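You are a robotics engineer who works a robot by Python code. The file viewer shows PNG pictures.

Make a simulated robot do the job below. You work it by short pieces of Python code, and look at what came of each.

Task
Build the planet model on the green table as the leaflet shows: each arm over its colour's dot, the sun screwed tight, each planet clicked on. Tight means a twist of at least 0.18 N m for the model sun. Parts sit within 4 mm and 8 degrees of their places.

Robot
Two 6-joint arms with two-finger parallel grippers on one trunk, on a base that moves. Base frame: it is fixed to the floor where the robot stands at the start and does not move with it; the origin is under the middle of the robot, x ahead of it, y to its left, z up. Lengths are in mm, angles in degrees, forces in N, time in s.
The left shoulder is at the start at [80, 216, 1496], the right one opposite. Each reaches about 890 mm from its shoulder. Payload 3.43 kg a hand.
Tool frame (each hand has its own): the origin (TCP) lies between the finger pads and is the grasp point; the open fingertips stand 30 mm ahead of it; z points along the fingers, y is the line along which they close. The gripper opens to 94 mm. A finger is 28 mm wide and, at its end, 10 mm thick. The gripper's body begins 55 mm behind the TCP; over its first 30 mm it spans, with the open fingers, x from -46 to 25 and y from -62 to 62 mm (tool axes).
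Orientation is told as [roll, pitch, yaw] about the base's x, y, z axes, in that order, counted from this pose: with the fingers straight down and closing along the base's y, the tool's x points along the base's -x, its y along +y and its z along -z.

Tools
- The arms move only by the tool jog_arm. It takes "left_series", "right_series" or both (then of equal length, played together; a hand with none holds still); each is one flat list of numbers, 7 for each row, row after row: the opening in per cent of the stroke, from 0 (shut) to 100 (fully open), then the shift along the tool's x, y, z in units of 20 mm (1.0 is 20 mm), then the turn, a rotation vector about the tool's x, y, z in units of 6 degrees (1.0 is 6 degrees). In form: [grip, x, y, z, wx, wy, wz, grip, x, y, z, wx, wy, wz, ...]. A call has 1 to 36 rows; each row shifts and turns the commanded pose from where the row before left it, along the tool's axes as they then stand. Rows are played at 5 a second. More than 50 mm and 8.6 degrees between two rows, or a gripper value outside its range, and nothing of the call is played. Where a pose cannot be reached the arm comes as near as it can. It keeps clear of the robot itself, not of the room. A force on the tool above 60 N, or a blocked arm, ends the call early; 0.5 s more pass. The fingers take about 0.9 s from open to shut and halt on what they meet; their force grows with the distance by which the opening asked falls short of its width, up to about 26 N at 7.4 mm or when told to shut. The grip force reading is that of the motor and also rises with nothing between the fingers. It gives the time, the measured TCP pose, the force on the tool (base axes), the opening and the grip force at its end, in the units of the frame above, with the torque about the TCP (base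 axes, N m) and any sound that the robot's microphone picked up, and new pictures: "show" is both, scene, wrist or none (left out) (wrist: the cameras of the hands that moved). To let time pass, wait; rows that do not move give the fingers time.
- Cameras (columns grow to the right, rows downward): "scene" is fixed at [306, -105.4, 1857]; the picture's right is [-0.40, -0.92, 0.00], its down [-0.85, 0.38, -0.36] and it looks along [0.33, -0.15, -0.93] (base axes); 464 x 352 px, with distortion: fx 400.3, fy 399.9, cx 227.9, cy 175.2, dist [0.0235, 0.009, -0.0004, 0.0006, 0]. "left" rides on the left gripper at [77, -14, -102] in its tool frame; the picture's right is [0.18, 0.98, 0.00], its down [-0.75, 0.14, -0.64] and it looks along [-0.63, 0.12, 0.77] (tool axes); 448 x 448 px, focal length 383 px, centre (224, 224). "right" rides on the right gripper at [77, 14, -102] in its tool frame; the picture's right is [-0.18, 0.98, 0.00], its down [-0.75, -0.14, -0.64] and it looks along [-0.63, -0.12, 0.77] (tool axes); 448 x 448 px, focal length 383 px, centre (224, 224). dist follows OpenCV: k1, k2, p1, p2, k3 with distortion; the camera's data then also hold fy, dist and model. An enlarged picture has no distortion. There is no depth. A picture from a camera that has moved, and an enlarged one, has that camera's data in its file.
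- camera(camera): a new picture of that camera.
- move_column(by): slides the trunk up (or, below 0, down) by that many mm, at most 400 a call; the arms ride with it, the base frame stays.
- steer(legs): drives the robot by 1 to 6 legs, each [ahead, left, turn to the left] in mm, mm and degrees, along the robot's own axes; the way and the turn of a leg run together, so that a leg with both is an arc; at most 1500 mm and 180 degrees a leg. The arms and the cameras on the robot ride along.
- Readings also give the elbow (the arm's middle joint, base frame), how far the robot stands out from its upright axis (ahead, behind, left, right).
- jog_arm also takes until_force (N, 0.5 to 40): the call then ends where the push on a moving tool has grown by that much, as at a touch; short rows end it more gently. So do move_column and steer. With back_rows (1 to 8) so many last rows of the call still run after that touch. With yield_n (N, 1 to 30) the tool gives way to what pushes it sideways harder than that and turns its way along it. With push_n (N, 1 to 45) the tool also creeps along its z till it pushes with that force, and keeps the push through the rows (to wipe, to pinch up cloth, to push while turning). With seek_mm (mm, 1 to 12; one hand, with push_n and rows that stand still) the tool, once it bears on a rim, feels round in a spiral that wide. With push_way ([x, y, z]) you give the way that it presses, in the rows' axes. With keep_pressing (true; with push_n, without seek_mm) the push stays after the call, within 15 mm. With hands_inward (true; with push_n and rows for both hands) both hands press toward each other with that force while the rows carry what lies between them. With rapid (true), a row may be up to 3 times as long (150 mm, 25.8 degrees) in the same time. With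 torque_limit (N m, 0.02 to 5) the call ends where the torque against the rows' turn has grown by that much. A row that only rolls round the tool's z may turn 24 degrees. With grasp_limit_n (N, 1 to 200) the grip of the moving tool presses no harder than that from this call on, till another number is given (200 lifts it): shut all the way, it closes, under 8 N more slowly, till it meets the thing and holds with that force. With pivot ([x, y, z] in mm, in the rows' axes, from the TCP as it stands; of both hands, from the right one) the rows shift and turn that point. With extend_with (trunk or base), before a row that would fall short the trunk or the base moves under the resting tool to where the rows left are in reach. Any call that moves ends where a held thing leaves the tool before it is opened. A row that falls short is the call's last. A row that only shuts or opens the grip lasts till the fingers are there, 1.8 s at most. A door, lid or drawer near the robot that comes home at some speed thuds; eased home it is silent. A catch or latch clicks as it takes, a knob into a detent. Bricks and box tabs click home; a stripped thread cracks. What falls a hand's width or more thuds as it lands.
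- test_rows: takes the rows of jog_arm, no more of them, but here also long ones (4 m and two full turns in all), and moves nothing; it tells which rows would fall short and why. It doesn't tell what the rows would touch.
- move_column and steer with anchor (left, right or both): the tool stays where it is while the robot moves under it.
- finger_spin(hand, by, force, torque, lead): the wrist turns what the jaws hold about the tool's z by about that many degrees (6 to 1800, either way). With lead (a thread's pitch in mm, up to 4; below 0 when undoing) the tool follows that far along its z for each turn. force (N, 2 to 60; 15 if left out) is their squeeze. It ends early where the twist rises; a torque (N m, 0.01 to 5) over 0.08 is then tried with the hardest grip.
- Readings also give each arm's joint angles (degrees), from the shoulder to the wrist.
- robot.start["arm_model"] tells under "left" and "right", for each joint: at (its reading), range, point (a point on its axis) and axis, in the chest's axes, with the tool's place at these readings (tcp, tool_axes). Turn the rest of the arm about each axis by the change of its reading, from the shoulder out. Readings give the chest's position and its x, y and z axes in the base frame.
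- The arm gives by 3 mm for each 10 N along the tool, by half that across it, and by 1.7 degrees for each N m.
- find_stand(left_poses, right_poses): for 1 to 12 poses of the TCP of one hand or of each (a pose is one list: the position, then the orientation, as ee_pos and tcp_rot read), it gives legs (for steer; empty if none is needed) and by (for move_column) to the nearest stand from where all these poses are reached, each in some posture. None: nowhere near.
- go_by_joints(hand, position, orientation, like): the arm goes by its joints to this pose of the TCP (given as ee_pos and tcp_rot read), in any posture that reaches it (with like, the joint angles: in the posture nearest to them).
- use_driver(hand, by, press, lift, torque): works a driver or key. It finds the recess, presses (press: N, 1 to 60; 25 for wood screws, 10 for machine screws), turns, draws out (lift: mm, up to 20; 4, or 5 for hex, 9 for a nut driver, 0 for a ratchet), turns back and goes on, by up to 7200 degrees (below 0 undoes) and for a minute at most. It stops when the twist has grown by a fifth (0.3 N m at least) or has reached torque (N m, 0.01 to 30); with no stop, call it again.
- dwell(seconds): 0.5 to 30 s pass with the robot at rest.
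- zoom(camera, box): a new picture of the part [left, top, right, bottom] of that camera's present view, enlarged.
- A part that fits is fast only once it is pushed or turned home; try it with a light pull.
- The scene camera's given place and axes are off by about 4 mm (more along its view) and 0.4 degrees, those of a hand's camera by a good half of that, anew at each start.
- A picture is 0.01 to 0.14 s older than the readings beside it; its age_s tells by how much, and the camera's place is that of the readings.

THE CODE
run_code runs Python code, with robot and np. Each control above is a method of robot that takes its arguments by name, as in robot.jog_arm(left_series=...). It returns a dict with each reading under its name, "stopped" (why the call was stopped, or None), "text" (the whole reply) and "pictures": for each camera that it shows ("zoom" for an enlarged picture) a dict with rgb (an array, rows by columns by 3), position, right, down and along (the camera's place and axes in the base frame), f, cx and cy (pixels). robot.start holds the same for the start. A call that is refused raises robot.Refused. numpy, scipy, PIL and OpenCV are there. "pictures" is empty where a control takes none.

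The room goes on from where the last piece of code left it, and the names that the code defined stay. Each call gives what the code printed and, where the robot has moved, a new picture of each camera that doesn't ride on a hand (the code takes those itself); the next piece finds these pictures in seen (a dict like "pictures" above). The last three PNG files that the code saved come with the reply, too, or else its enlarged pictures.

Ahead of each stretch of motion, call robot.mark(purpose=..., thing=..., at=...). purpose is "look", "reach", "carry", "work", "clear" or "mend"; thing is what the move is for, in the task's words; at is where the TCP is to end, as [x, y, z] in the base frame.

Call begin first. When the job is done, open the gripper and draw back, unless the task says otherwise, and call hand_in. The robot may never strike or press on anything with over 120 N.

Request:
begin()

```text
The code runs in /workdir/runs/start0.
t: 0.0
left_ee_pos: [558.8, -97.7, 1118.3]
left_tcp_rot: [0.1, 0.0, 0.0]
left_force: [0.5, -0.4, -0.1]
left_torque: [-0.03, 0.01, 0.0]
left_gripper_width: 94.0
left_finger_force: 0.1
left_joint angles: [-33.2, 40.1, 0.0, 71.2, 0.0, -111.3, 33.2]
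left_elbow: [300.9, 77.5, 1242.4]
right_ee_pos: [342.7, -503.9, 1029.1]
right_tcp_rot: [0.0, 0.0, 0.0]
right_force: [-0.3, 0.6, 0.3]
right_torque: [-0.02, -0.01, -0.03]
right_gripper_width: 94.1
right_finger_force: 0.1
right_joint angles: [47.5, 7.7, 0.0, 105.8, 0.0, -113.6, -47.5]
right_elbow: [138.8, -279.0, 1140.8]
trunk travel left (down, up): [-827.0, 13.0]
robot x, y, heading: [0.7, -0.2, -0.1]
stands out: [611.0, 332.0, 312.0, 566.0]
chest position: [-0.4, -0.7, 1496.3]
chest axes: [[1.0, 0.0, -0.0002], [0.0, 1.0, 0.0001], [0.0002, -0.0001, 1.0]]
at 0 s; pictures: scene
```

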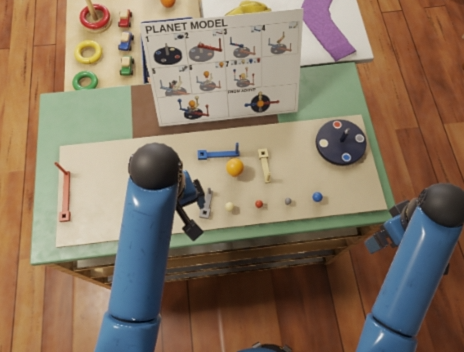

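```python
from PIL import Image
import json
def save(p,name,scale=1):
    im=Image.fromarray(np.asarray(p['rgb']).astype(np.uint8))
    if scale!=1: im=im.resize((int(im.width*scale),int(im.height*scale)),Image.LANCZOS)
    im.save(name)
r=robot.zoom(camera='scene',box=[135,5,315,135])
p=r['pictures']['zoom']; print(p['rgb'].shape,{k:v for k,v in p.items() if k!='rgb'})
save(p,'a.png')
print(robot.start.keys())
print(robot.start['arm_model'])
print(r['text'])
```

```text
(354, 464, 3) {'position': array([ 306. , -105.4, 1857. ]), 'right': array([-0.4035, -0.915 ,  0.    ]), 'down': array([-0.852 ,  0.3757, -0.3646]), 'along': array([ 0.3336, -0.1471, -0.9312]), 'f': 1033.3, 'cx': 239.5, 'cy': 447.7, 'age_s': 0.068}
dict_keys(['stopped', 'text', 't', 'left_ee_pos', 'left_tcp_rot', 'left_force', 'left_torque', 'left_gripper_width', 'left_finger_force', 'left_joint angles', 'left_elbow', 'right_ee_pos', 'right_tcp_rot', 'right_force', 'right_torque', 'right_gripper_width', 'right_finger_force', 'right_joint angles', 'right_elbow', 'trunk travel left (down, up)', 'robot x, y, heading', 'stands out', 'chest position', 'chest axes', 'pictures', 'arm_model'])
{'left': {'at': [-33.17, 40.13, 0.0, 71.18, -0.01, -111.3, 33.16], 'range': [[-107.0, 107.0], [-66.0, 124.0], [0.0, 0.0], [2.0, 147.0], [-164.0, 164.0], [-115.0, 115.0], [-172.0, 172.0]], 'point': [[79.7, 215.8, 102.1], [79.7, 215.8, 0.2], [138.4, 177.5, -82.9], [299.0, 72.5, -253.0], [389.5, 13.4, -250.5], [557.9, -96.7, -172.0], [557.9, -96.7, -242.0]], 'axis': [[-0.0002, 0.0001, 1.0], [-0.5471, -0.8371, 0.0], [0.0, 0.0, 0.0], [-0.5471, -0.8371, 0.0], [-0.7798, 0.5097, -0.3636], [-0.5471, -0.8371, -0.0001], [-0.0003, 0.0001, 1.0]], 'slides': [False, False, False, False, False, False, False], 'tcp': [557.9, -96.7, -377.0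], 'tool_axes': [[-1.0, 0.0001, -0.0003], [0.0001, 1.0, -0.0001], [0.0003, -0.0001, -1.0]]}, 'right': {'at': [47.52, 7.75, 0.0, 105.82, -0.01, -113.57, -47.52], 'range': [[-107.0, 107.0], [-66.0, 124.0], [0.0, 0.0], [2.0, 147.0], [-164.0, 164.0], [-115.0, 115.0], [-172.0, 172.0]], 'point': [[79.7, -215.4, 102.1], [79.7, -215.4, 0.3], [89.6, -226.3, -107.5], [137.5, -278.6, -353.9], [210.4, -358.2, -347.1], [344.1, -504.1, -260.7], [344.1, -504.2, -330.7]], 'axis': [[0.0002, -0.0001, -1.0], [-0.7375, -0.6753, -0.0001], [0.0, 0.0, 0.0], [-0.7375, -0.6753, -0.0001], [0.6189, -0.6759, 0.4001], [-0.7376, -0.6753, 0.0], [0.0001, -0.0002, -1.0]], 'slides': [False, False, False, False, False, False, False], 'tcp': [344.1, -504.2, -465.7], 'tool_axes': [[-1.0, 0.0, -0.0001], [0.0, 1.0, -0.0002], [0.0001, -0.0002, -1.0]]}}
2.58 times; it has an f, cx and cy of its own
at 0 s; pictures: a.png
```

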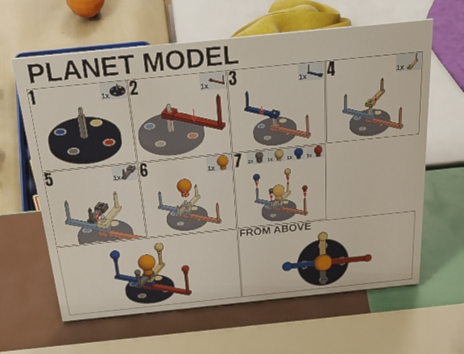

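```python
def Z(box,cam='scene'):
    return robot.zoom(camera=cam,box=box)['pictures']['zoom']
for n,b in zip('abc',[[143,28,223,88],[220,22,300,82],[148,60,228,120]]):
    p=Z(b); save(p,n+'.png',2)
```

```text
at 0 s; pictures: a.png, b.png, c.png
```

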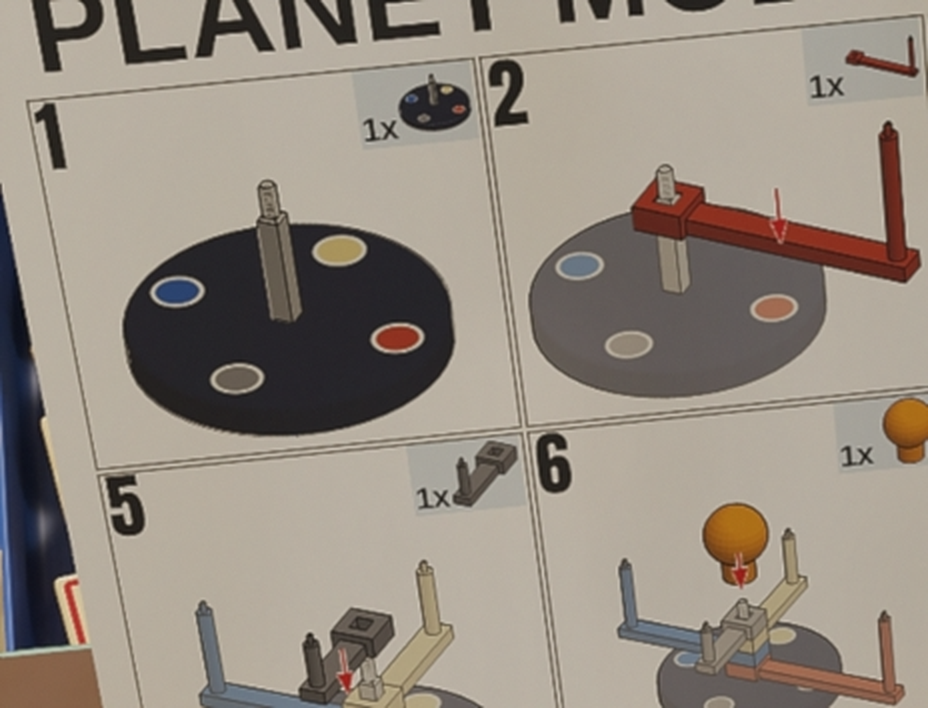

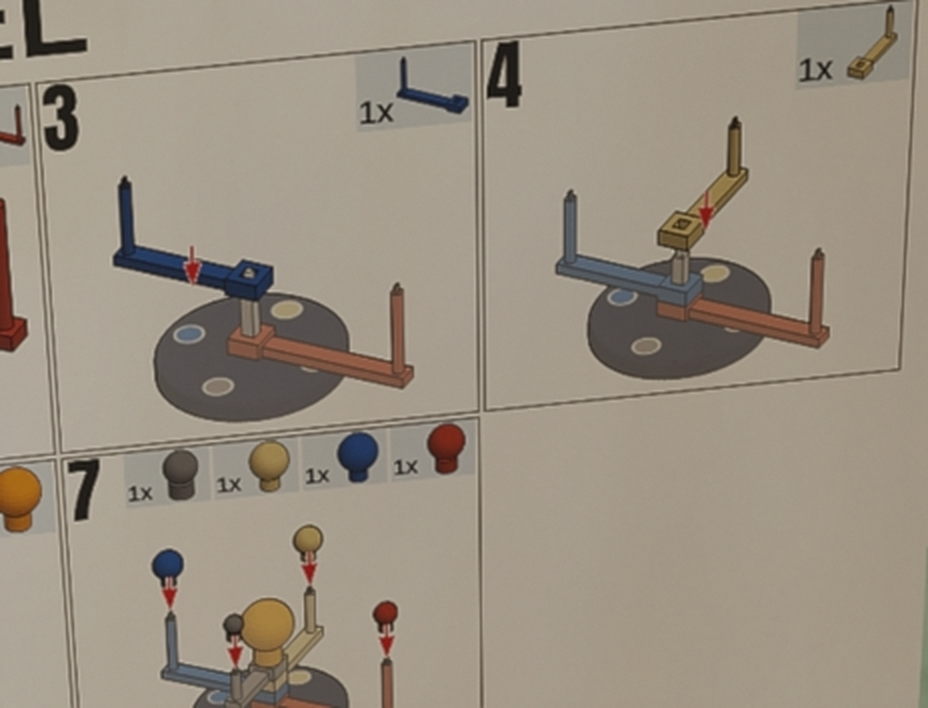

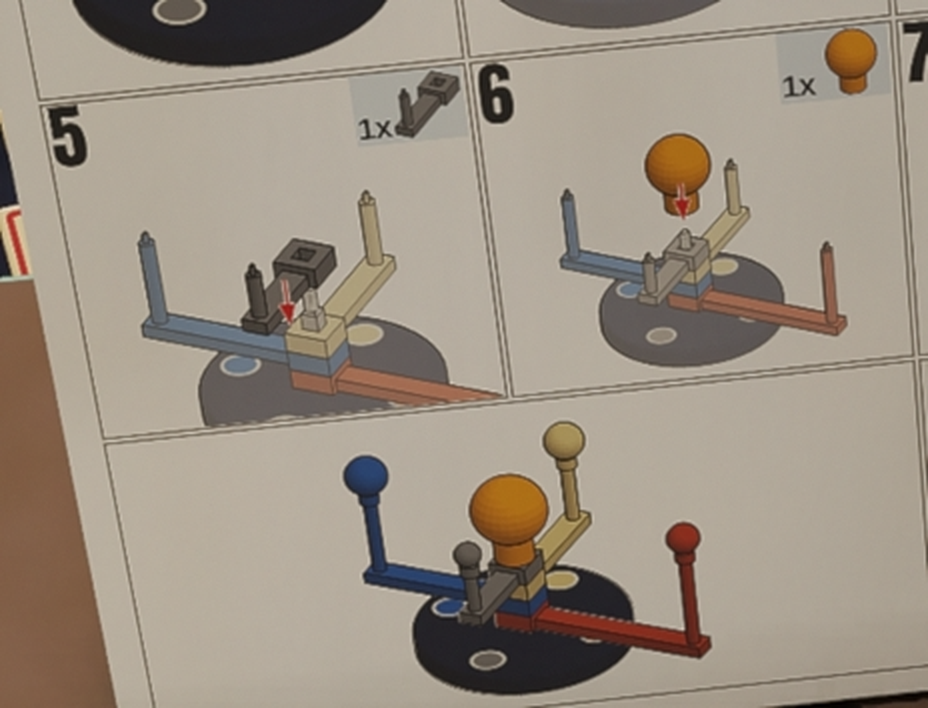

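```python
for n,b in zip('abc',[[218,58,298,118],[300,112,380,172],[185,135,335,235]]):
    p=Z(b); save(p,n+'.png',2)
```

```text
at 0 s; pictures: a.png, b.png, c.png
```

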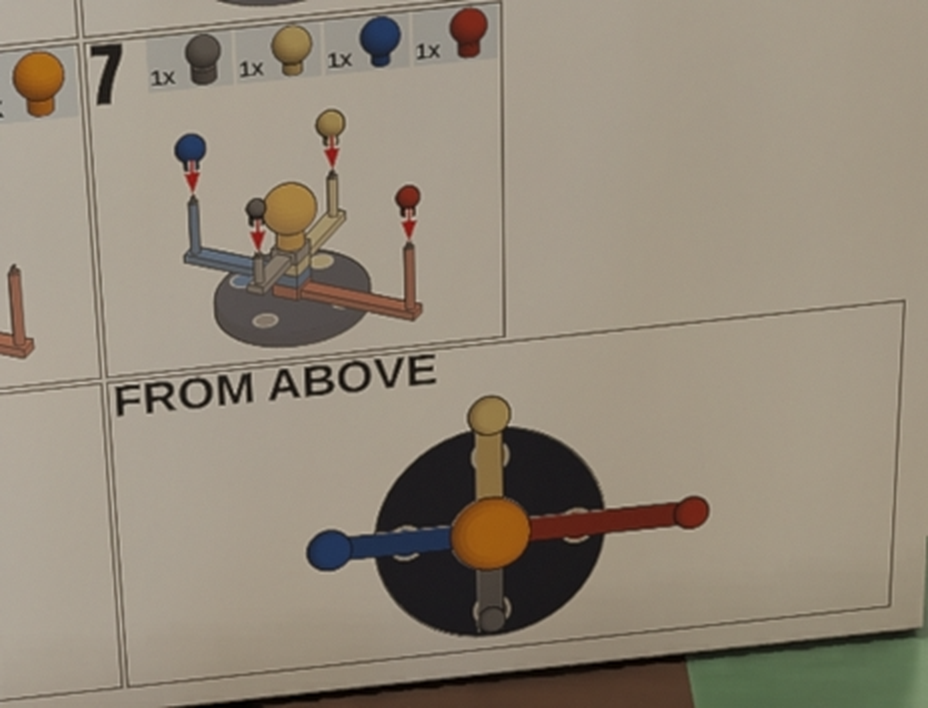

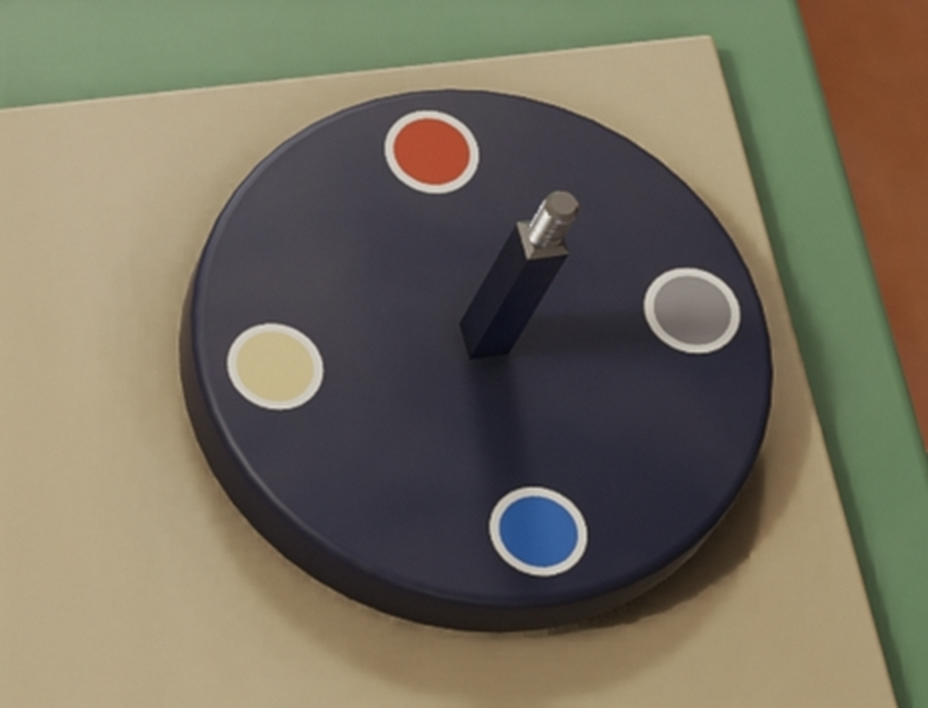

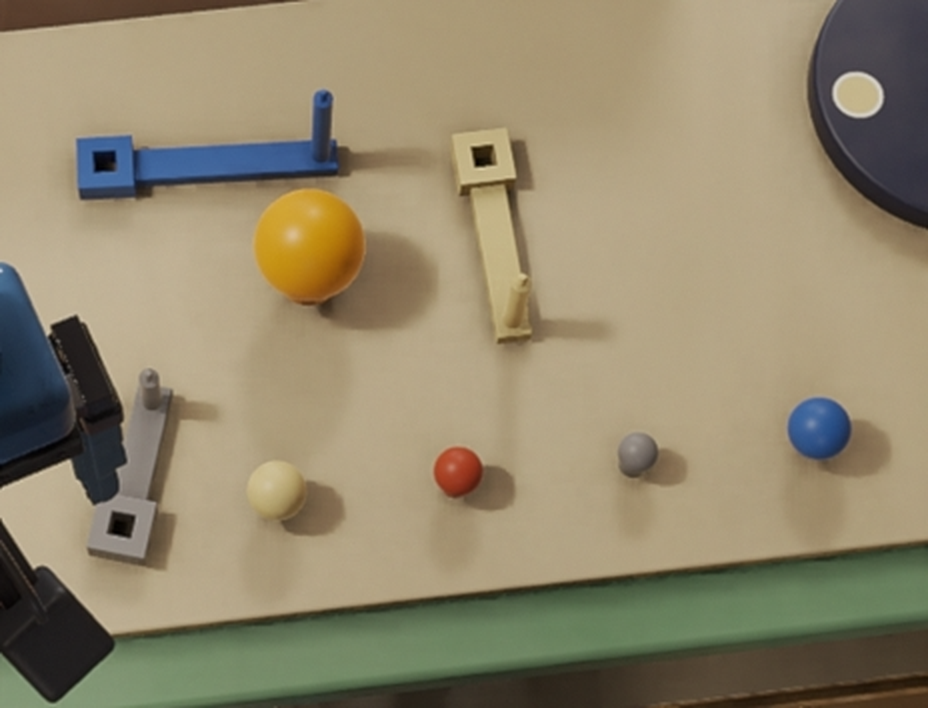

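```python
def C(cam): return robot.camera(camera=cam)['pictures'][cam]
L0=C('left'); R0=C('right'); S0=C('scene')
save(L0,'a.png',2); save(R0,'b.png',2); save(S0,'c.png',2)
for p in (L0,R0,S0): print({k:v for k,v in p.items() if k!='rgb'})
```

```text
{'position': array([ 483.1, -111.8, 1220.7]), 'right': array([-1.847e-01,  9.828e-01, -2.000e-04]), 'down': array([0.7543, 0.1419, 0.641 ]), 'along': array([ 0.6301,  0.1182, -0.7675]), 'f': 383.3, 'cx': 224.0, 'cy': 224.0, 'age_s': 0.032}
{'position': array([ 268.2, -492.2, 1131.3]), 'right': array([1.841e-01, 9.829e-01, 1.000e-04]), 'down': array([ 0.7553, -0.1416,  0.64  ]), 'along': array([ 0.6291, -0.1177, -0.7684]), 'f': 383.3, 'cx': 224.0, 'cy': 224.0, 'age_s': 0.047}
{'position': array([ 306. , -105.4, 1857. ]), 'right': array([-0.4035, -0.915 ,  0.    ]), 'down': array([-0.852 ,  0.3757, -0.3646]), 'along': array([ 0.3336, -0.1471, -0.9312]), 'f': 400.3, 'cx': 227.9, 'cy': 175.2, 'fy': 399.9, 'dist': array([ 0.0235,  0.009 , -0.0004,  0.0006,  0.    ]), 'model': 'radial', 'age_s': 0.068}
at 0 s; pictures: a.png, b.png, c.png
```

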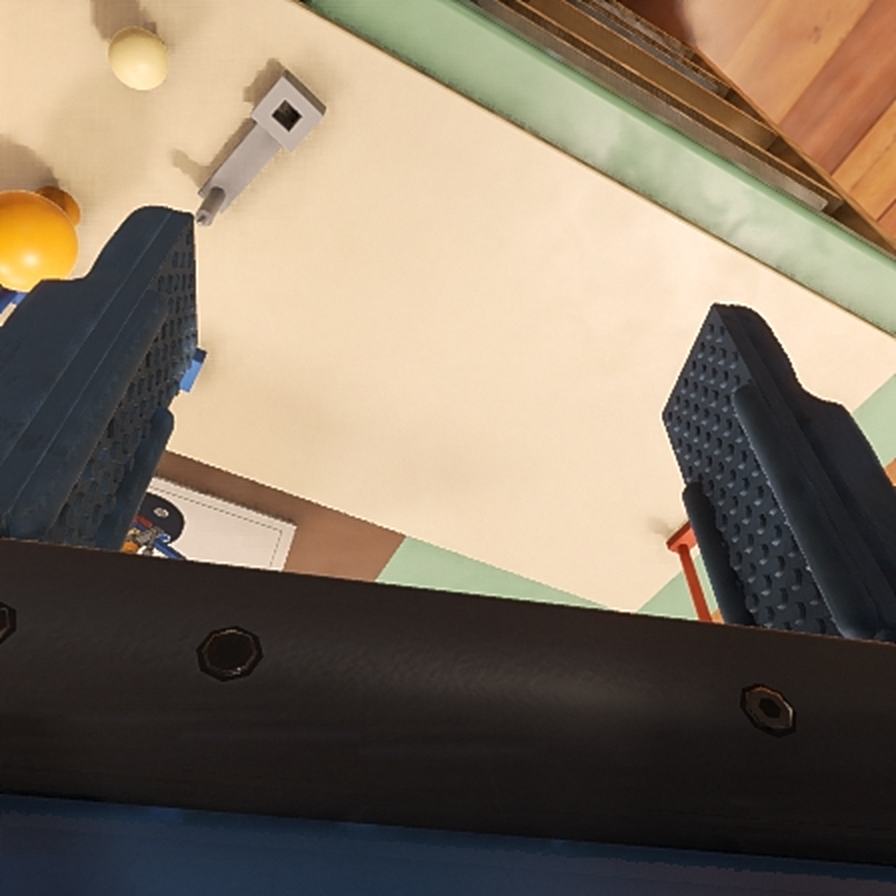

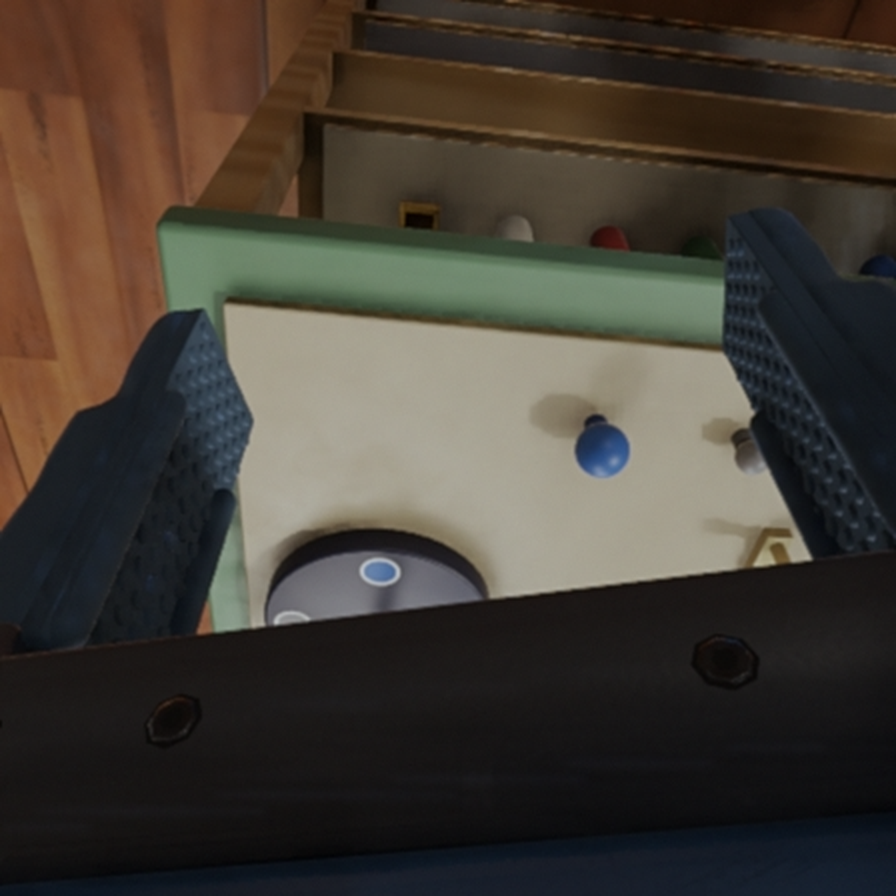

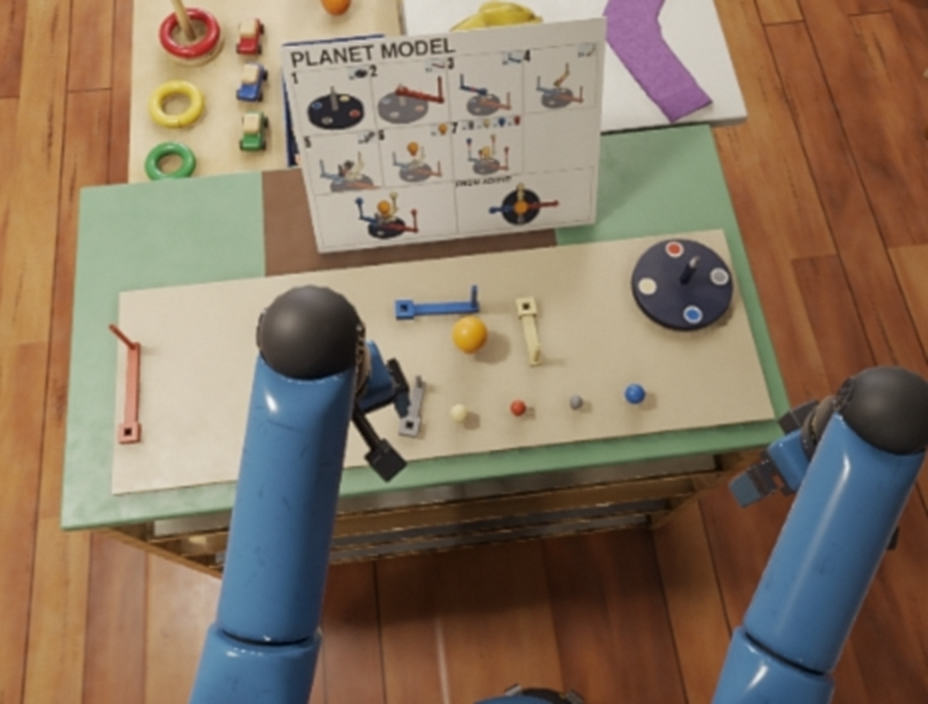

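```python
import cv2
from scipy.spatial.transform import Rotation as Rot
np.set_printoptions(precision=2,suppress=True)
def ray(p,u,v,s=1):
    u/=s; v/=s
    x=(u-p['cx'])/p['f']; y=(v-p['cy'])/p.get('fy',p['f'])
    if 'dist' in p:
        K=np.array([[p['f'],0,p['cx']],[0,p['fy'],p['cy']],[0,0,1]])
        x,y=cv2.undistortPoints(np.array([[[u,v]]],float),K,np.array(p['dist']))[0,0]
    d=np.array(p['along'])+x*np.array(p['right'])+y*np.array(p['down'])
    return np.array(p['position'],float),d/np.linalg.norm(d)
def atz(r,z): o,d=r; return o+d*(z-o[2])/d[2]
def tri(*rs):
    A=np.zeros((3,3));b=np.zeros(3)
    for o,d in rs:
        M=np.eye(3)-np.outer(d,d);A+=M;b+=M@o
    X=np.linalg.solve(A,b)
    return X,[round(float(np.linalg.norm(np.cross(X-o,d))),2) for o,d in rs]
def proj(p,X,s=1):
    d=np.array(X,float)-p['position']; z=d@p['along']
    return np.stack([p['cx']+p['f']*(d@p['right'])/z,p['cy']+p['f']*(d@p['down'])/z],-1)*s
Zp=Z([185,135,335,235]); Zb=Z([300,112,380,172])
print('grey hub',tri(ray(L0,286,115,2),ray(Zp,121,524,2)))
print('cream pl',tri(ray(L0,138,58,2),ray(Zp,277,490,2)))
print('blue pl',tri(ray(R0,602,450,2),ray(Zp,819,428,2)))
print('blue dot',tri(ray(R0,380,571,2),ray(Zb,538,531,2)))
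print('mat corner',tri(ray(R0,225,302,2),ray(S0,773,419,2)))
Zr=Z([30,155,110,230]); save(Zr,'a.png',2)
Zl=Z([0,0,180,180],'left'); save(Zl,'b.png',2)
Zrr=Z([260,180,400,320],'right'); save(Zrr,'c.png',2)
```

```text
grey hub (array([ 594.89, -164.38,  866.9 ]), [3.89, 3.89])
cream pl (array([ 590.15, -233.89,  840.9 ]), [4.3, 4.3])
blue pl (array([ 518.09, -460.57,  842.23]), [2.33, 2.33])
blue dot (array([ 587.54, -589.63,  840.54]), [1.91, 1.91])
mat corner (array([ 415.64, -618.76,  825.  ]), [2.83, 2.83])
at 0 s; pictures: a.png, b.png, c.png
```

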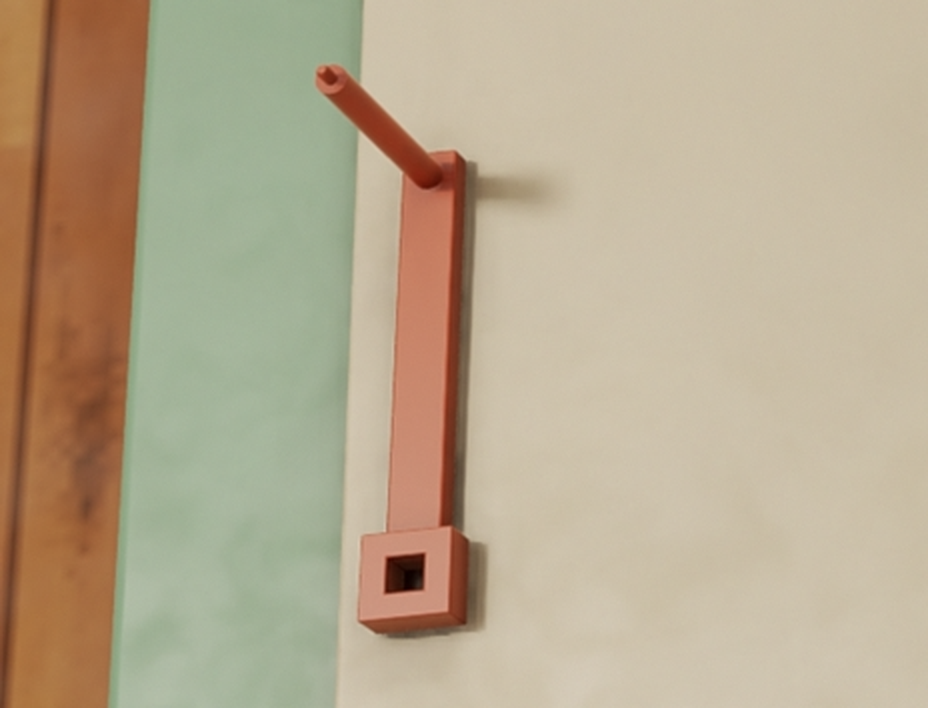

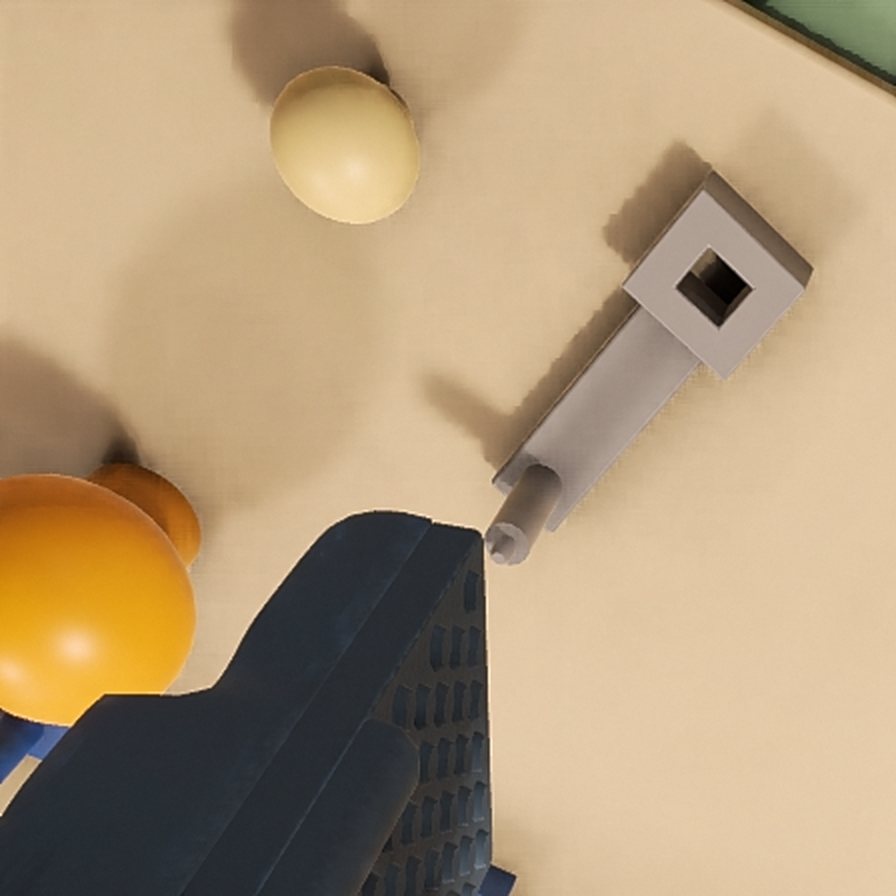

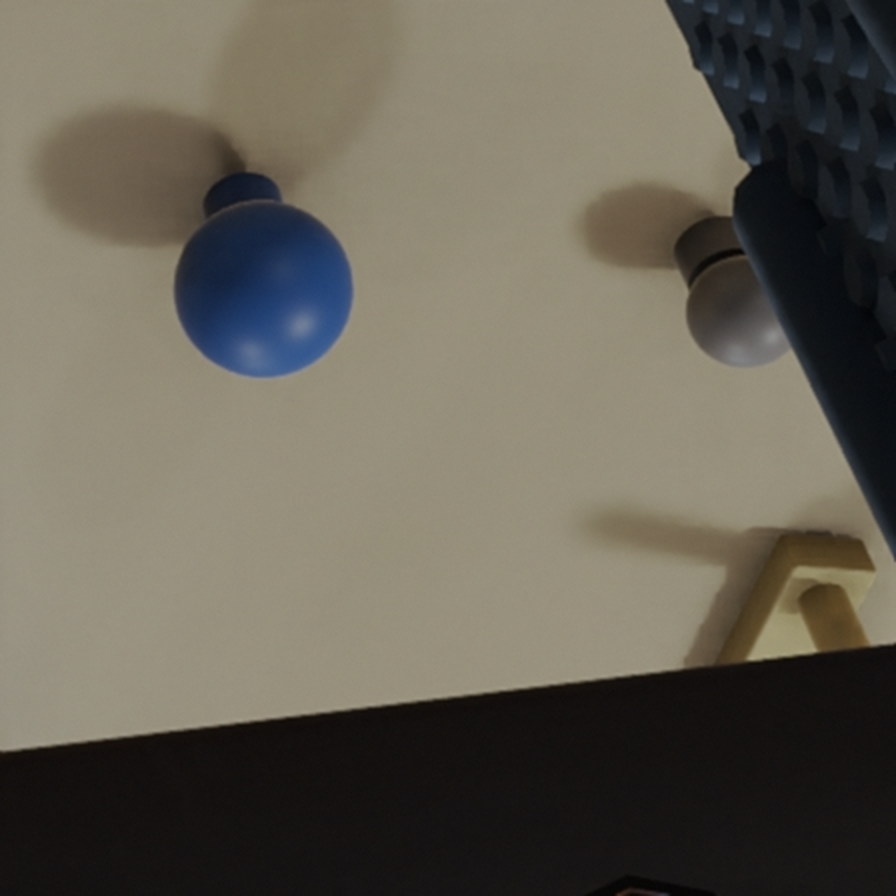

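```python
zm=822
def A(p,u,v,z,s=2): return atz(ray(p,u,v,s),z)
pts={'red hub':A(Zr,405,573,zm+16),'red postfoot':A(Zr,428,176,zm+10),
'blue hub':A(Zp,105,160,zm+16),'blue foot':A(Zp,321,155,zm+10),
'cream hub':A(Zp,484,156,zm+16),'cream foot':A(Zp,512,320,zm+10),
'grey hub':A(Zp,121,524,zm+16),'grey foot':A(Zp,152,402,zm+10),
'sun':A(Zp,310,245,zm+45),'cream':A(Zp,277,490,zm+22),'red':A(Zp,458,471,zm+22),'grey':A(Zp,638,452,zm+20),'blue':A(Zp,819,428,zm+24),
'dot red':A(Zb,432,152,840),'dot blue':A(Zb,538,531,840),'dot cream':A(Zb,275,366,840),'dot grey':A(Zb,692,310,840)}
for k,v in pts.items(): print(k,v)
for c in [(225/2,984/2),(773,419),(722,231),(121,293)]: print('mat',A(S0,*c,zm))
for c in [(62,527),(81,187),(710,126)]: print('table',A(S0,*c,zm))
for c in [(320,252),(597,222)]: print('leaflet',A(S0,*c,zm))
for k in ['red','blue','cream','grey']:
    d=(pts[k+' postfoot'] if k=='red' else pts[k+' foot'])-pts[k+' hub']; print(k,np.linalg.norm(d[:2]),np.degrees(np.arctan2(d[1],d[0])))
c=(pts['dot red']+pts['dot blue']+pts['dot cream']+pts['dot grey'])/4; print(c)
for k in ['red','blue','cream','grey']:
    d=pts['dot '+k]-c; print(k,np.linalg.norm(d[:2]),np.degrees(np.arctan2(d[1],d[0])))
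print([A(Zr,*c,zm+16) for c in [(363,535),(451,526),(448,613),(359,622),(386,556),(426,552),(425,590),(385,594)]])
```

```text
red hub [740.04 172.95 838.  ]
red postfoot [856.23 136.58 832.  ]
blue hub [ 759.34 -226.33  838.  ]
blue foot [ 724.79 -317.62  832.  ]
cream hub [ 692.24 -383.4   838.  ]
cream foot [ 617.79 -361.93  832.  ]
grey hub [ 599.52 -167.67  838.  ]
grey foot [ 646.71 -201.58  832.  ]
sun [ 673.51 -288.5   867.  ]
cream [ 584.86 -233.75  844.  ]
red [ 561.43 -307.79  844.  ]
grey [ 538.5  -382.42  842.  ]
blue [ 515.91 -457.17  846.  ]
dot red [ 686.52 -615.09  840.  ]
dot blue [ 587.18 -587.8   840.  ]
dot cream [ 650.75 -551.56  840.  ]
dot grey [ 623.18 -651.39  840.  ]
mat [675.78 216.64 822.  ]
mat [ 415.35 -617.14  822.  ]
mat [ 691.49 -702.54  822.  ]
mat [949.23 131.6  822.  ]
table [657.94 286.17 822.  ]
table [1144.27  139.09  822.  ]
table [ 859.98 -780.37  822.  ]
leaflet [ 897.65 -149.99  822.  ]
leaflet [ 779.28 -542.25  822.  ]
red 121.74956856421613 -17.381616606565217
blue 97.6073596511081 -110.73278492304844
cream 77.4813113074094 163.91414878038628
grey 58.111073314733645 -35.70071520913501
[ 636.91 -601.46  840.  ]
red 51.450299946812336 -15.359479247714832
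blue 51.57343600496438 164.63934514434914
cream 51.786674926200114 74.49745332334358
grey 51.7875720451188 -105.36631105903281
[array([755.44, 180.74, 838.  ]), array([748.08, 157.58, 838.  ]), array([724.09, 165.12, 838.  ]), array([731.53, 188.33, 838.  ]), array([746.94, 176.48, 838.  ]), array([743.57, 165.99, 838.  ]), array([733.06, 169.18, 838.  ]), array([736.42, 179.63, 838.  ])]
at 0 s; pictures: none, as the robot has not moved
```

```python
Zq=Z([180,262,340,352]); save(Zq,'a.png',2)
save(Z([345,165,464,275]),'b.png',2)
save(Z([120,135,240,245]),'c.png',2)
lp=[[740,173,855,0,0,-17],[637,-601,880,0,0,-15],[637,-601,980,0,0,-15],[759,-226,855,0,0,-110],[600,-168,855,0,0,-36],[754,-633,990,0,0,-15]]
r=robot.find_stand(left_poses=lp); print(r['text'])
r=robot.find_stand(left_poses=lp[1:]); print(r['text'])
r=robot.find_stand(right_poses=lp); print(r['text'])
r=robot.find_stand(right_poses=lp[1:]); print(r['text'])
```

```text
legs: None
by: None
legs: [[75.0, -450.0, 0.0], [0.0, 0.0, -30.0]]
by: -100.0
legs: [[225.0, 0.0, 0.0], [0.0, 0.0, 15.0]]
by: -100.0
legs: [[225.0, 0.0, 0.0], [0.0, 0.0, 15.0]]
by: -100.0
at 0 s; pictures: scene, a.png, b.png, c.png
```

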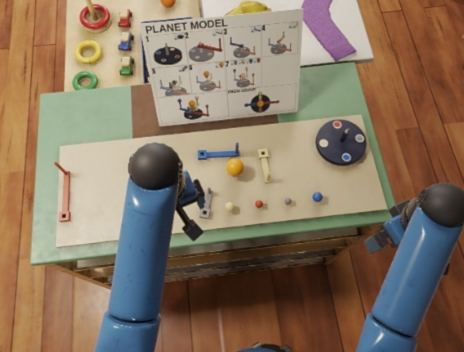

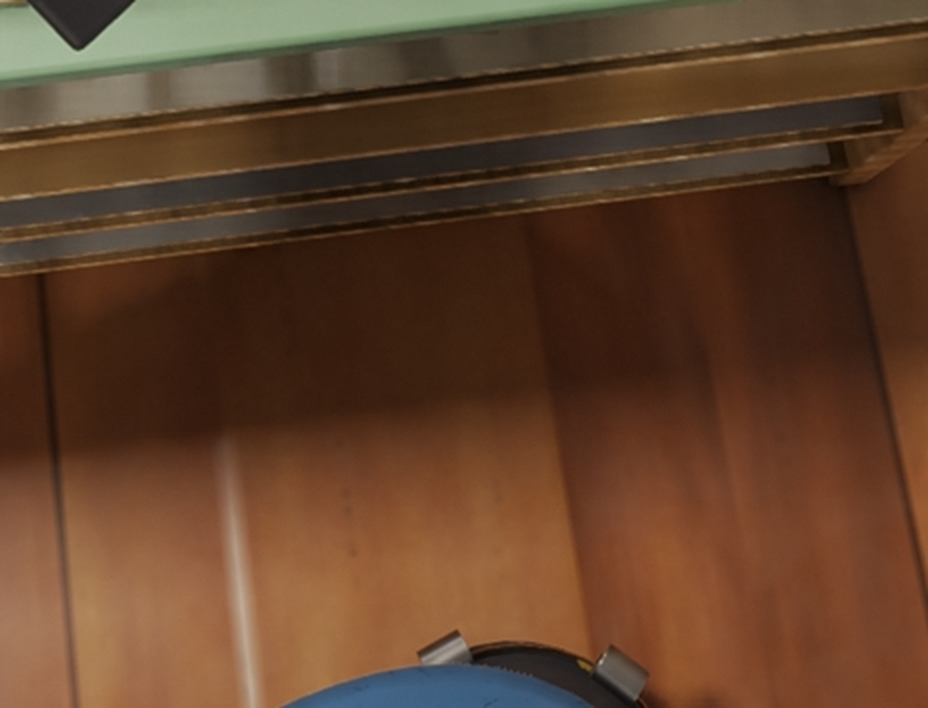

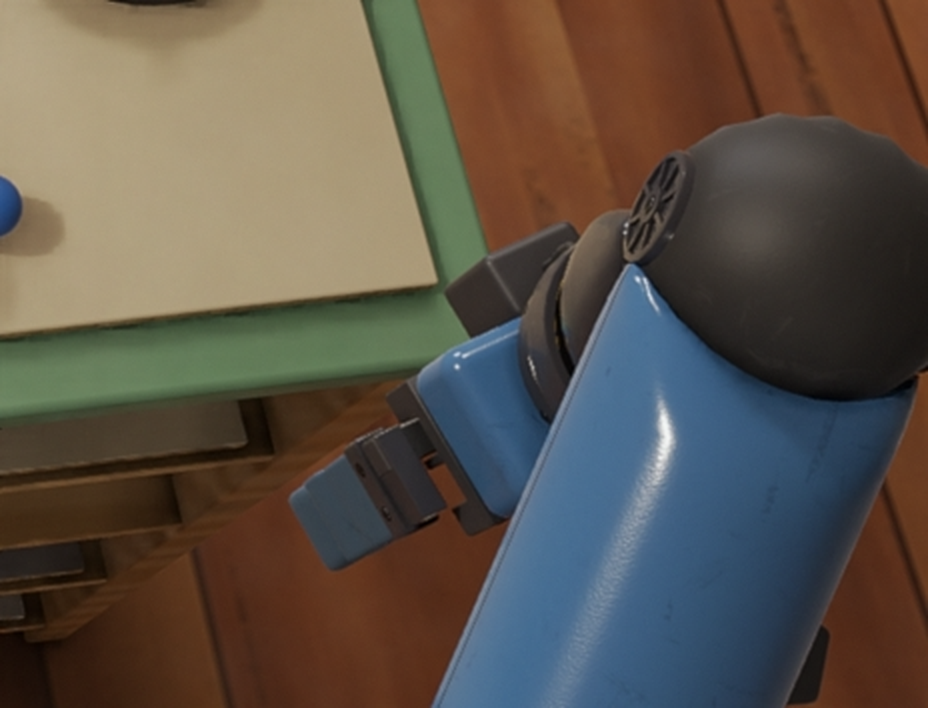

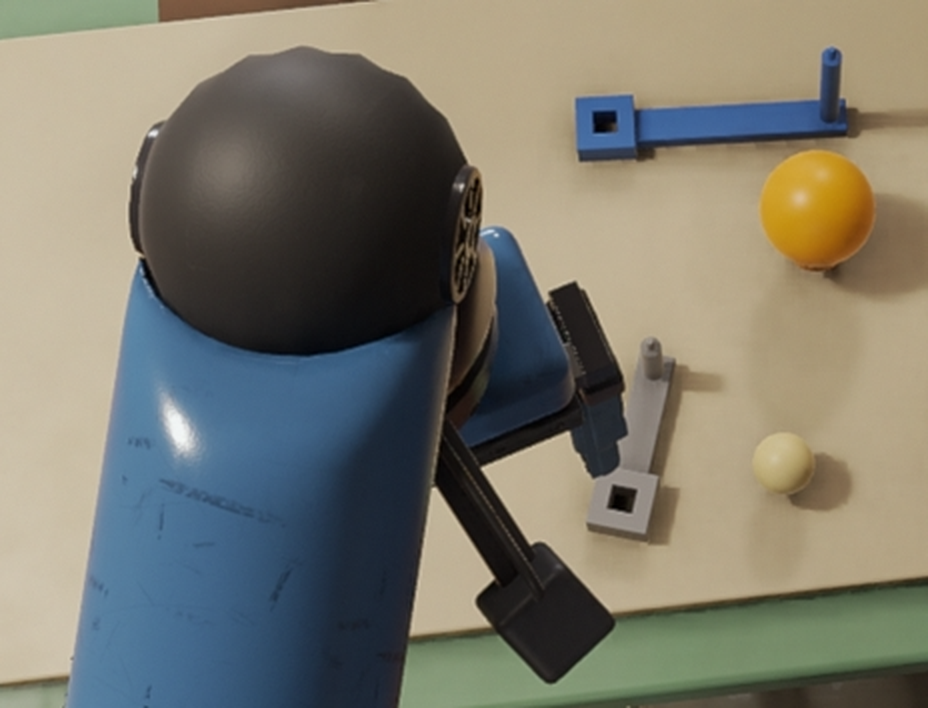

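```python
def hgt(p,u,v,xy,s=2):
    X,e=tri(ray(p,u,v,s),(np.array([xy[0],xy[1],0.]),np.array([0,0,1.]))); return X[2].round(1),e
c=(pts['dot red']+pts['dot blue']+pts['dot cream']+pts['dot grey'])/4
print('stud',hgt(Zb,561,205,c),'sq',hgt(Zb,542,240,c))
print('sq corners',[A(Zb,*q,896) for q in [(517,224),(526,259),(568,254)]])
print('red up',hgt(Zr,331,80,pts['red postfoot']),hgt(Zr,324,72,pts['red postfoot']))
print('blue up',hgt(Zp,323,99,pts['blue foot']))
print('cream up',hgt(Zp,522,283,pts['cream foot']))
print('grey up',hgt(Zp,149,378,pts['grey foot']))
print('hub h',hgt(Zr,466,624,A(Zr,448,613,838)))
for k,d in [('sun',111),('cream',59),('red',49),('grey',40),('blue',62)]:
    print(k,d/2/Zp['f']*((pts[k]-Zp['position'])@Zp['along']))
for q in [(285,706),(350,680),(450,664),(530,675),(590,704)]: print('cover',A(Zq,*q,250),A(Zq,*q,350))
for q in [(458,631),(520,641),(612,645),(650,675)]: print('wheel',A(Zq,*q,80))
print('leg foot',A(Zq,838,184,0),A(Zq,860,183,0))
print('low shelf',A(Zq,0,275,80),A(Zq,830,178,80))
th=np.radians(-17.2); nn=np.array([np.cos(th),np.sin(th)]); tt=np.array([-np.sin(th),np.cos(th)])
print(A(Zq,838,184,0)[:2]@nn,A(Zq,0,275,80)[:2]@nn,A(Zq,830,178,80)[:2]@nn,A(Zq,0,85,818)[:2]@nn,A(Zq,700,0,818)[:2]@nn)
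```

```text
stud (np.float64(907.9), [0.2, 0.2]) sq (np.float64(891.1), [0.03, 0.03])
sq corners [array([ 641.21, -595.7 ,  896.  ]), array([ 632.48, -593.07,  896.  ]), array([ 629.7 , -602.57,  896.  ])]
red up (np.float64(903.1), [0.06, 0.06]) (np.float64(908.3), [0.17, 0.17])
blue up (np.float64(890.0), [0.17, 0.17])
cream up (np.float64(876.4), [0.07, 0.07])
grey up (np.float64(863.4), [0.03, 0.03])
hub h (np.float64(825.0), [0.18, 0.18])
sun 47.923941197188086
cream 25.087684259856772
red 20.896272932740846
grey 17.14183158184647
blue 26.56323565515813
cover [235.2 -79.  250. ] [239.61 -80.64 350.  ]
cover [ 232.36 -122.75  250.  ] [ 236.94 -121.67  350.  ]
cover [ 215.23 -184.68  250.  ] [ 220.88 -179.75  350.  ]
cover [ 188.98 -228.32  250.  ] [ 196.26 -220.67  350.  ]
cover [ 158.59 -255.58  250.  ] [ 167.77 -246.24  350.  ]
wheel [ 222.7  -207.39   80.  ]
wheel [ 199.2  -244.55   80.  ]
wheel [ 170.74 -302.65   80.  ]
wheel [ 142.67 -318.27   80.  ]
leg foot [ 392.19 -625.63    0.  ] [ 385.88 -641.87    0.  ]
low shelf [581.09  -0.8   80.  ] [ 394.85 -599.85   80.  ]
559.6536065788819 555.3357907378474 554.5712012883905 541.7737355138728 543.9146747322934
at 0 s; pictures: none, as the robot has not moved
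```

```python
from scipy.optimize import least_squares
AM=robot.start['arm_model']
R0T=np.diag([-1.,1,-1])
def Rt(rpy): return Rot.from_euler('xyz',rpy,degrees=True).as_matrix()@R0T
def rpy_of(R): return Rot.from_matrix(R@R0T.T).as_euler('xyz',degrees=True)
def fk(hand,q,allp=False):
    m=AM[hand]; R=np.eye(3); t=np.zeros(3); P=[]
    for i in range(7):
        a=np.array(m['axis'][i]); p=np.array(m['point'][i]); P.append(R@p+t)
        if np.linalg.norm(a)<.5: continue
        Ri=Rot.from_rotvec(a/np.linalg.norm(a)*np.radians(q[i]-m['at'][i])).as_matrix()
        t=R@(p-Ri@p)+t; R=R@Ri
    out=(R@np.array(m['tcp'])+t, R@np.array(m['tool_axes']).T)
    return out+(P,) if allp else out
# planar table for a vertical tool
tab=[]
for q2 in np.arange(-30,110,1.):
    for q4 in np.arange(12,146,1.):
        if q2+q4<=113:
            p,_=fk('left',[0,q2,0,q4,0,-(q2+q4),0]); tab.append([p[0]-79.7,p[2],q2,q4])
tab=np.array(tab)
def zrange(r,z):
    s=tab[abs(tab[:,0]-r)<3]
    return (round(z-s[:,1].max()),round(z-s[:,1].min())) if len(s) else None
for r in range(240,700,30): print(r,zrange(r,0))
mc=c[:2]
def tgt(a,r): return mc+r*np.array([np.cos(np.radians(a)),np.sin(np.radians(a))])
P={'red hub':(pts['red hub'][:2],857,920),'model':(mc,872,990),'blue hub':(pts['blue hub'][:2],857,940),'cream hub':(pts['cream hub'][:2],857,940),'grey hub':(pts['grey hub'][:2],857,930),'sun':(pts['sun'][:2],880,960),
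'p cream':(pts['cream'][:2],860,930),'p red':(pts['red'][:2],860,930),'p grey':(pts['grey'][:2],860,930),'p blue':(pts['blue'][:2],860,930),'t red':(tgt(-15.4,122),955,995),'t blue':(tgt(164.6,98),955,995),'t cream':(tgt(74.6,78),955,995),'t grey':(tgt(-105.4,58),955,995)}
for ur,vr in [(255,-360),(255,-450),(220,-480)]:
    sh=(ur+80)*nn+(vr+216)*tt
    print('stand',ur,vr,ur*nn+vr*tt)
    for k,(xy,z0,z1) in P.items():
        r=np.linalg.norm(xy-sh); a=zrange(r,z0); b=zrange(r,z1)
        print('  ',k,round(r),'dir',round(np.degrees(np.arctan2(*(xy-sh)[::-1]))),(b[0],a[1]) if a else None)
```

```text
240 (473, 845)
270 (477, 834)
300 (479, 819)
330 (478, 805)
360 (475, 788)
390 (470, 768)
420 (462, 747)
450 (450, 721)
480 (434, 693)
510 (417, 663)
540 (394, 626)
570 (364, 587)
600 (330, 537)
630 (281, 477)
660 (15, 393)
690 None
stand 255 -360 [ 137.14 -419.31]
   red hub 618 dir 42 (1223, 1361)
   model 512 dir -45 (1404, 1530)
   blue hub 482 dir 1 (1374, 1550)
   cream hub 440 dir -19 (1393, 1586)
   grey hub 329 dir 12 (1408, 1663)
   sun 399 dir -7 (1427, 1642)
   p cream 307 dir 1 (1409, 1677)
   p red 293 dir -14 (1409, 1684)
   p grey 299 dir -29 (1409, 1679)
   p blue 325 dir -43 (1409, 1668)
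   t red 621 dir -40 (1293, 1453)
   t blue 430 dir -52 (1452, 1691)
   t cream 478 dir -37 (1432, 1652)
   t grey 544 dir -51 (1385, 1576)
stand 255 -450 [ 110.53 -505.28]
   red hub 696 dir 45 None
   model 476 dir -36 (1427, 1569)
   blue hub 518 dir 11 (1350, 1511)
   cream hub 446 dir -8 (1390, 1582)
   grey hub 382 dir 24 (1401, 1631)
   sun 424 dir 5 (1420, 1624)
   p cream 346 dir 15 (1407, 1657)
   p red 311 dir 3 (1409, 1674)
   p grey 294 dir -12 (1409, 1682)
   p blue 297 dir -27 (1409, 1682)
   t red 592 dir -32 (1335, 1506)
   t blue 386 dir -41 (1465, 1726)
   t cream 455 dir -27 (1443, 1672)
   t grey 499 dir -42 (1419, 1630)
stand 220 -480 [  68.22 -523.59]
   red hub 739 dir 44 None
   model 501 dir -31 (1411, 1544)
   blue hub 563 dir 12 (1313, 1454)
   cream hub 486 dir -5 (1371, 1545)
   grey hub 428 dir 24 (1387, 1597)
   sun 468 dir 6 (1403, 1585)
   p cream 391 dir 16 (1398, 1628)
   p red 354 dir 5 (1406, 1651)
   p grey 333 dir -7 (1408, 1663)
   p blue 329 dir -21 (1408, 1666)
   t red 620 dir -28 (1293, 1454)
   t blue 408 dir -35 (1460, 1710)
   t cream 486 dir -22 (1426, 1643)
   t grey 520 dir -37 (1405, 1604)
at 0 s; pictures: none, as the robot has not moved
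```

```python
robot.mark(purpose='reach',thing='red arm',at=[740,173,857])
r=robot.steer(legs=[[180,0,0]]); print(r['text']); last=r
L1=C('left'); R1=C('right'); S1=C('scene')
save(L1,'a.png',2); save(R1,'b.png',2)
for p in (L1,R1,S1): print({k:v for k,v in p.items() if k!='rgb'})
```

```text
t: 2.1
left_ee_pos: [744.8, -97.7, 1117.6]
left_tcp_rot: [0.0, 0.2, 0.1]
left_force: [0.8, -0.6, 0.6]
left_torque: [-0.02, -0.01, -0.01]
left_gripper_width: 94.0
left_finger_force: 0.1
left_joint angles: [-33.2, 40.2, 0.0, 71.1, 0.0, -111.3, 33.2]
left_elbow: [481.8, 69.5, 1244.0]
right_ee_pos: [530.2, -504.7, 1029.0]
right_tcp_rot: [-0.1, 0.3, -0.1]
right_force: [-0.9, -0.4, 0.5]
right_torque: [-0.01, 0.04, 0.01]
right_gripper_width: 94.1
right_finger_force: 0.0
right_joint angles: [47.5, 7.8, 0.0, 105.8, 0.0, -113.6, -47.5]
right_elbow: [320.9, -281.1, 1141.8]
trunk travel left (down, up): [-827.0, 13.0]
robot x, y, heading: [180.3, -1.8, -0.0]
stands out: [613.0, 342.0, 312.0, 566.0]
chest position: [185.8, -0.6, 1495.7]
chest axes: [[1.0, 0.0, -0.002], [0.0, 1.0, 0.0001], [0.002, -0.0001, 1.0]]
{'position': array([ 668.8, -112.7, 1217.9]), 'right': array([-0.18,  0.98,  0.  ]), 'down': array([0.75, 0.14, 0.64]), 'along': array([ 0.63,  0.12, -0.77]), 'f': 383.3, 'cx': 224.0, 'cy': 224.0, 'age_s': 0.051}
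{'position': array([ 453.4, -491.6, 1131.3]), 'right': array([0.18, 0.98, 0.  ]), 'down': array([ 0.75, -0.14,  0.64]), 'along': array([ 0.63, -0.12, -0.77]), 'f': 383.3, 'cx': 224.0, 'cy': 224.0, 'age_s': 0.033}
{'position': array([ 306. , -105.4, 1857. ]), 'right': array([-0.4 , -0.92,  0.  ]), 'down': array([-0.85,  0.38, -0.36]), 'along': array([ 0.33, -0.15, -0.93]), 'f': 400.3, 'cx': 227.9, 'cy': 175.2, 'fy': 399.9, 'dist': array([ 0.02,  0.01, -0.  ,  0.  ,  0.  ]), 'model': 'radial', 'age_s': 0.087}
at 2 s; pictures: scene, a.png, b.png
```

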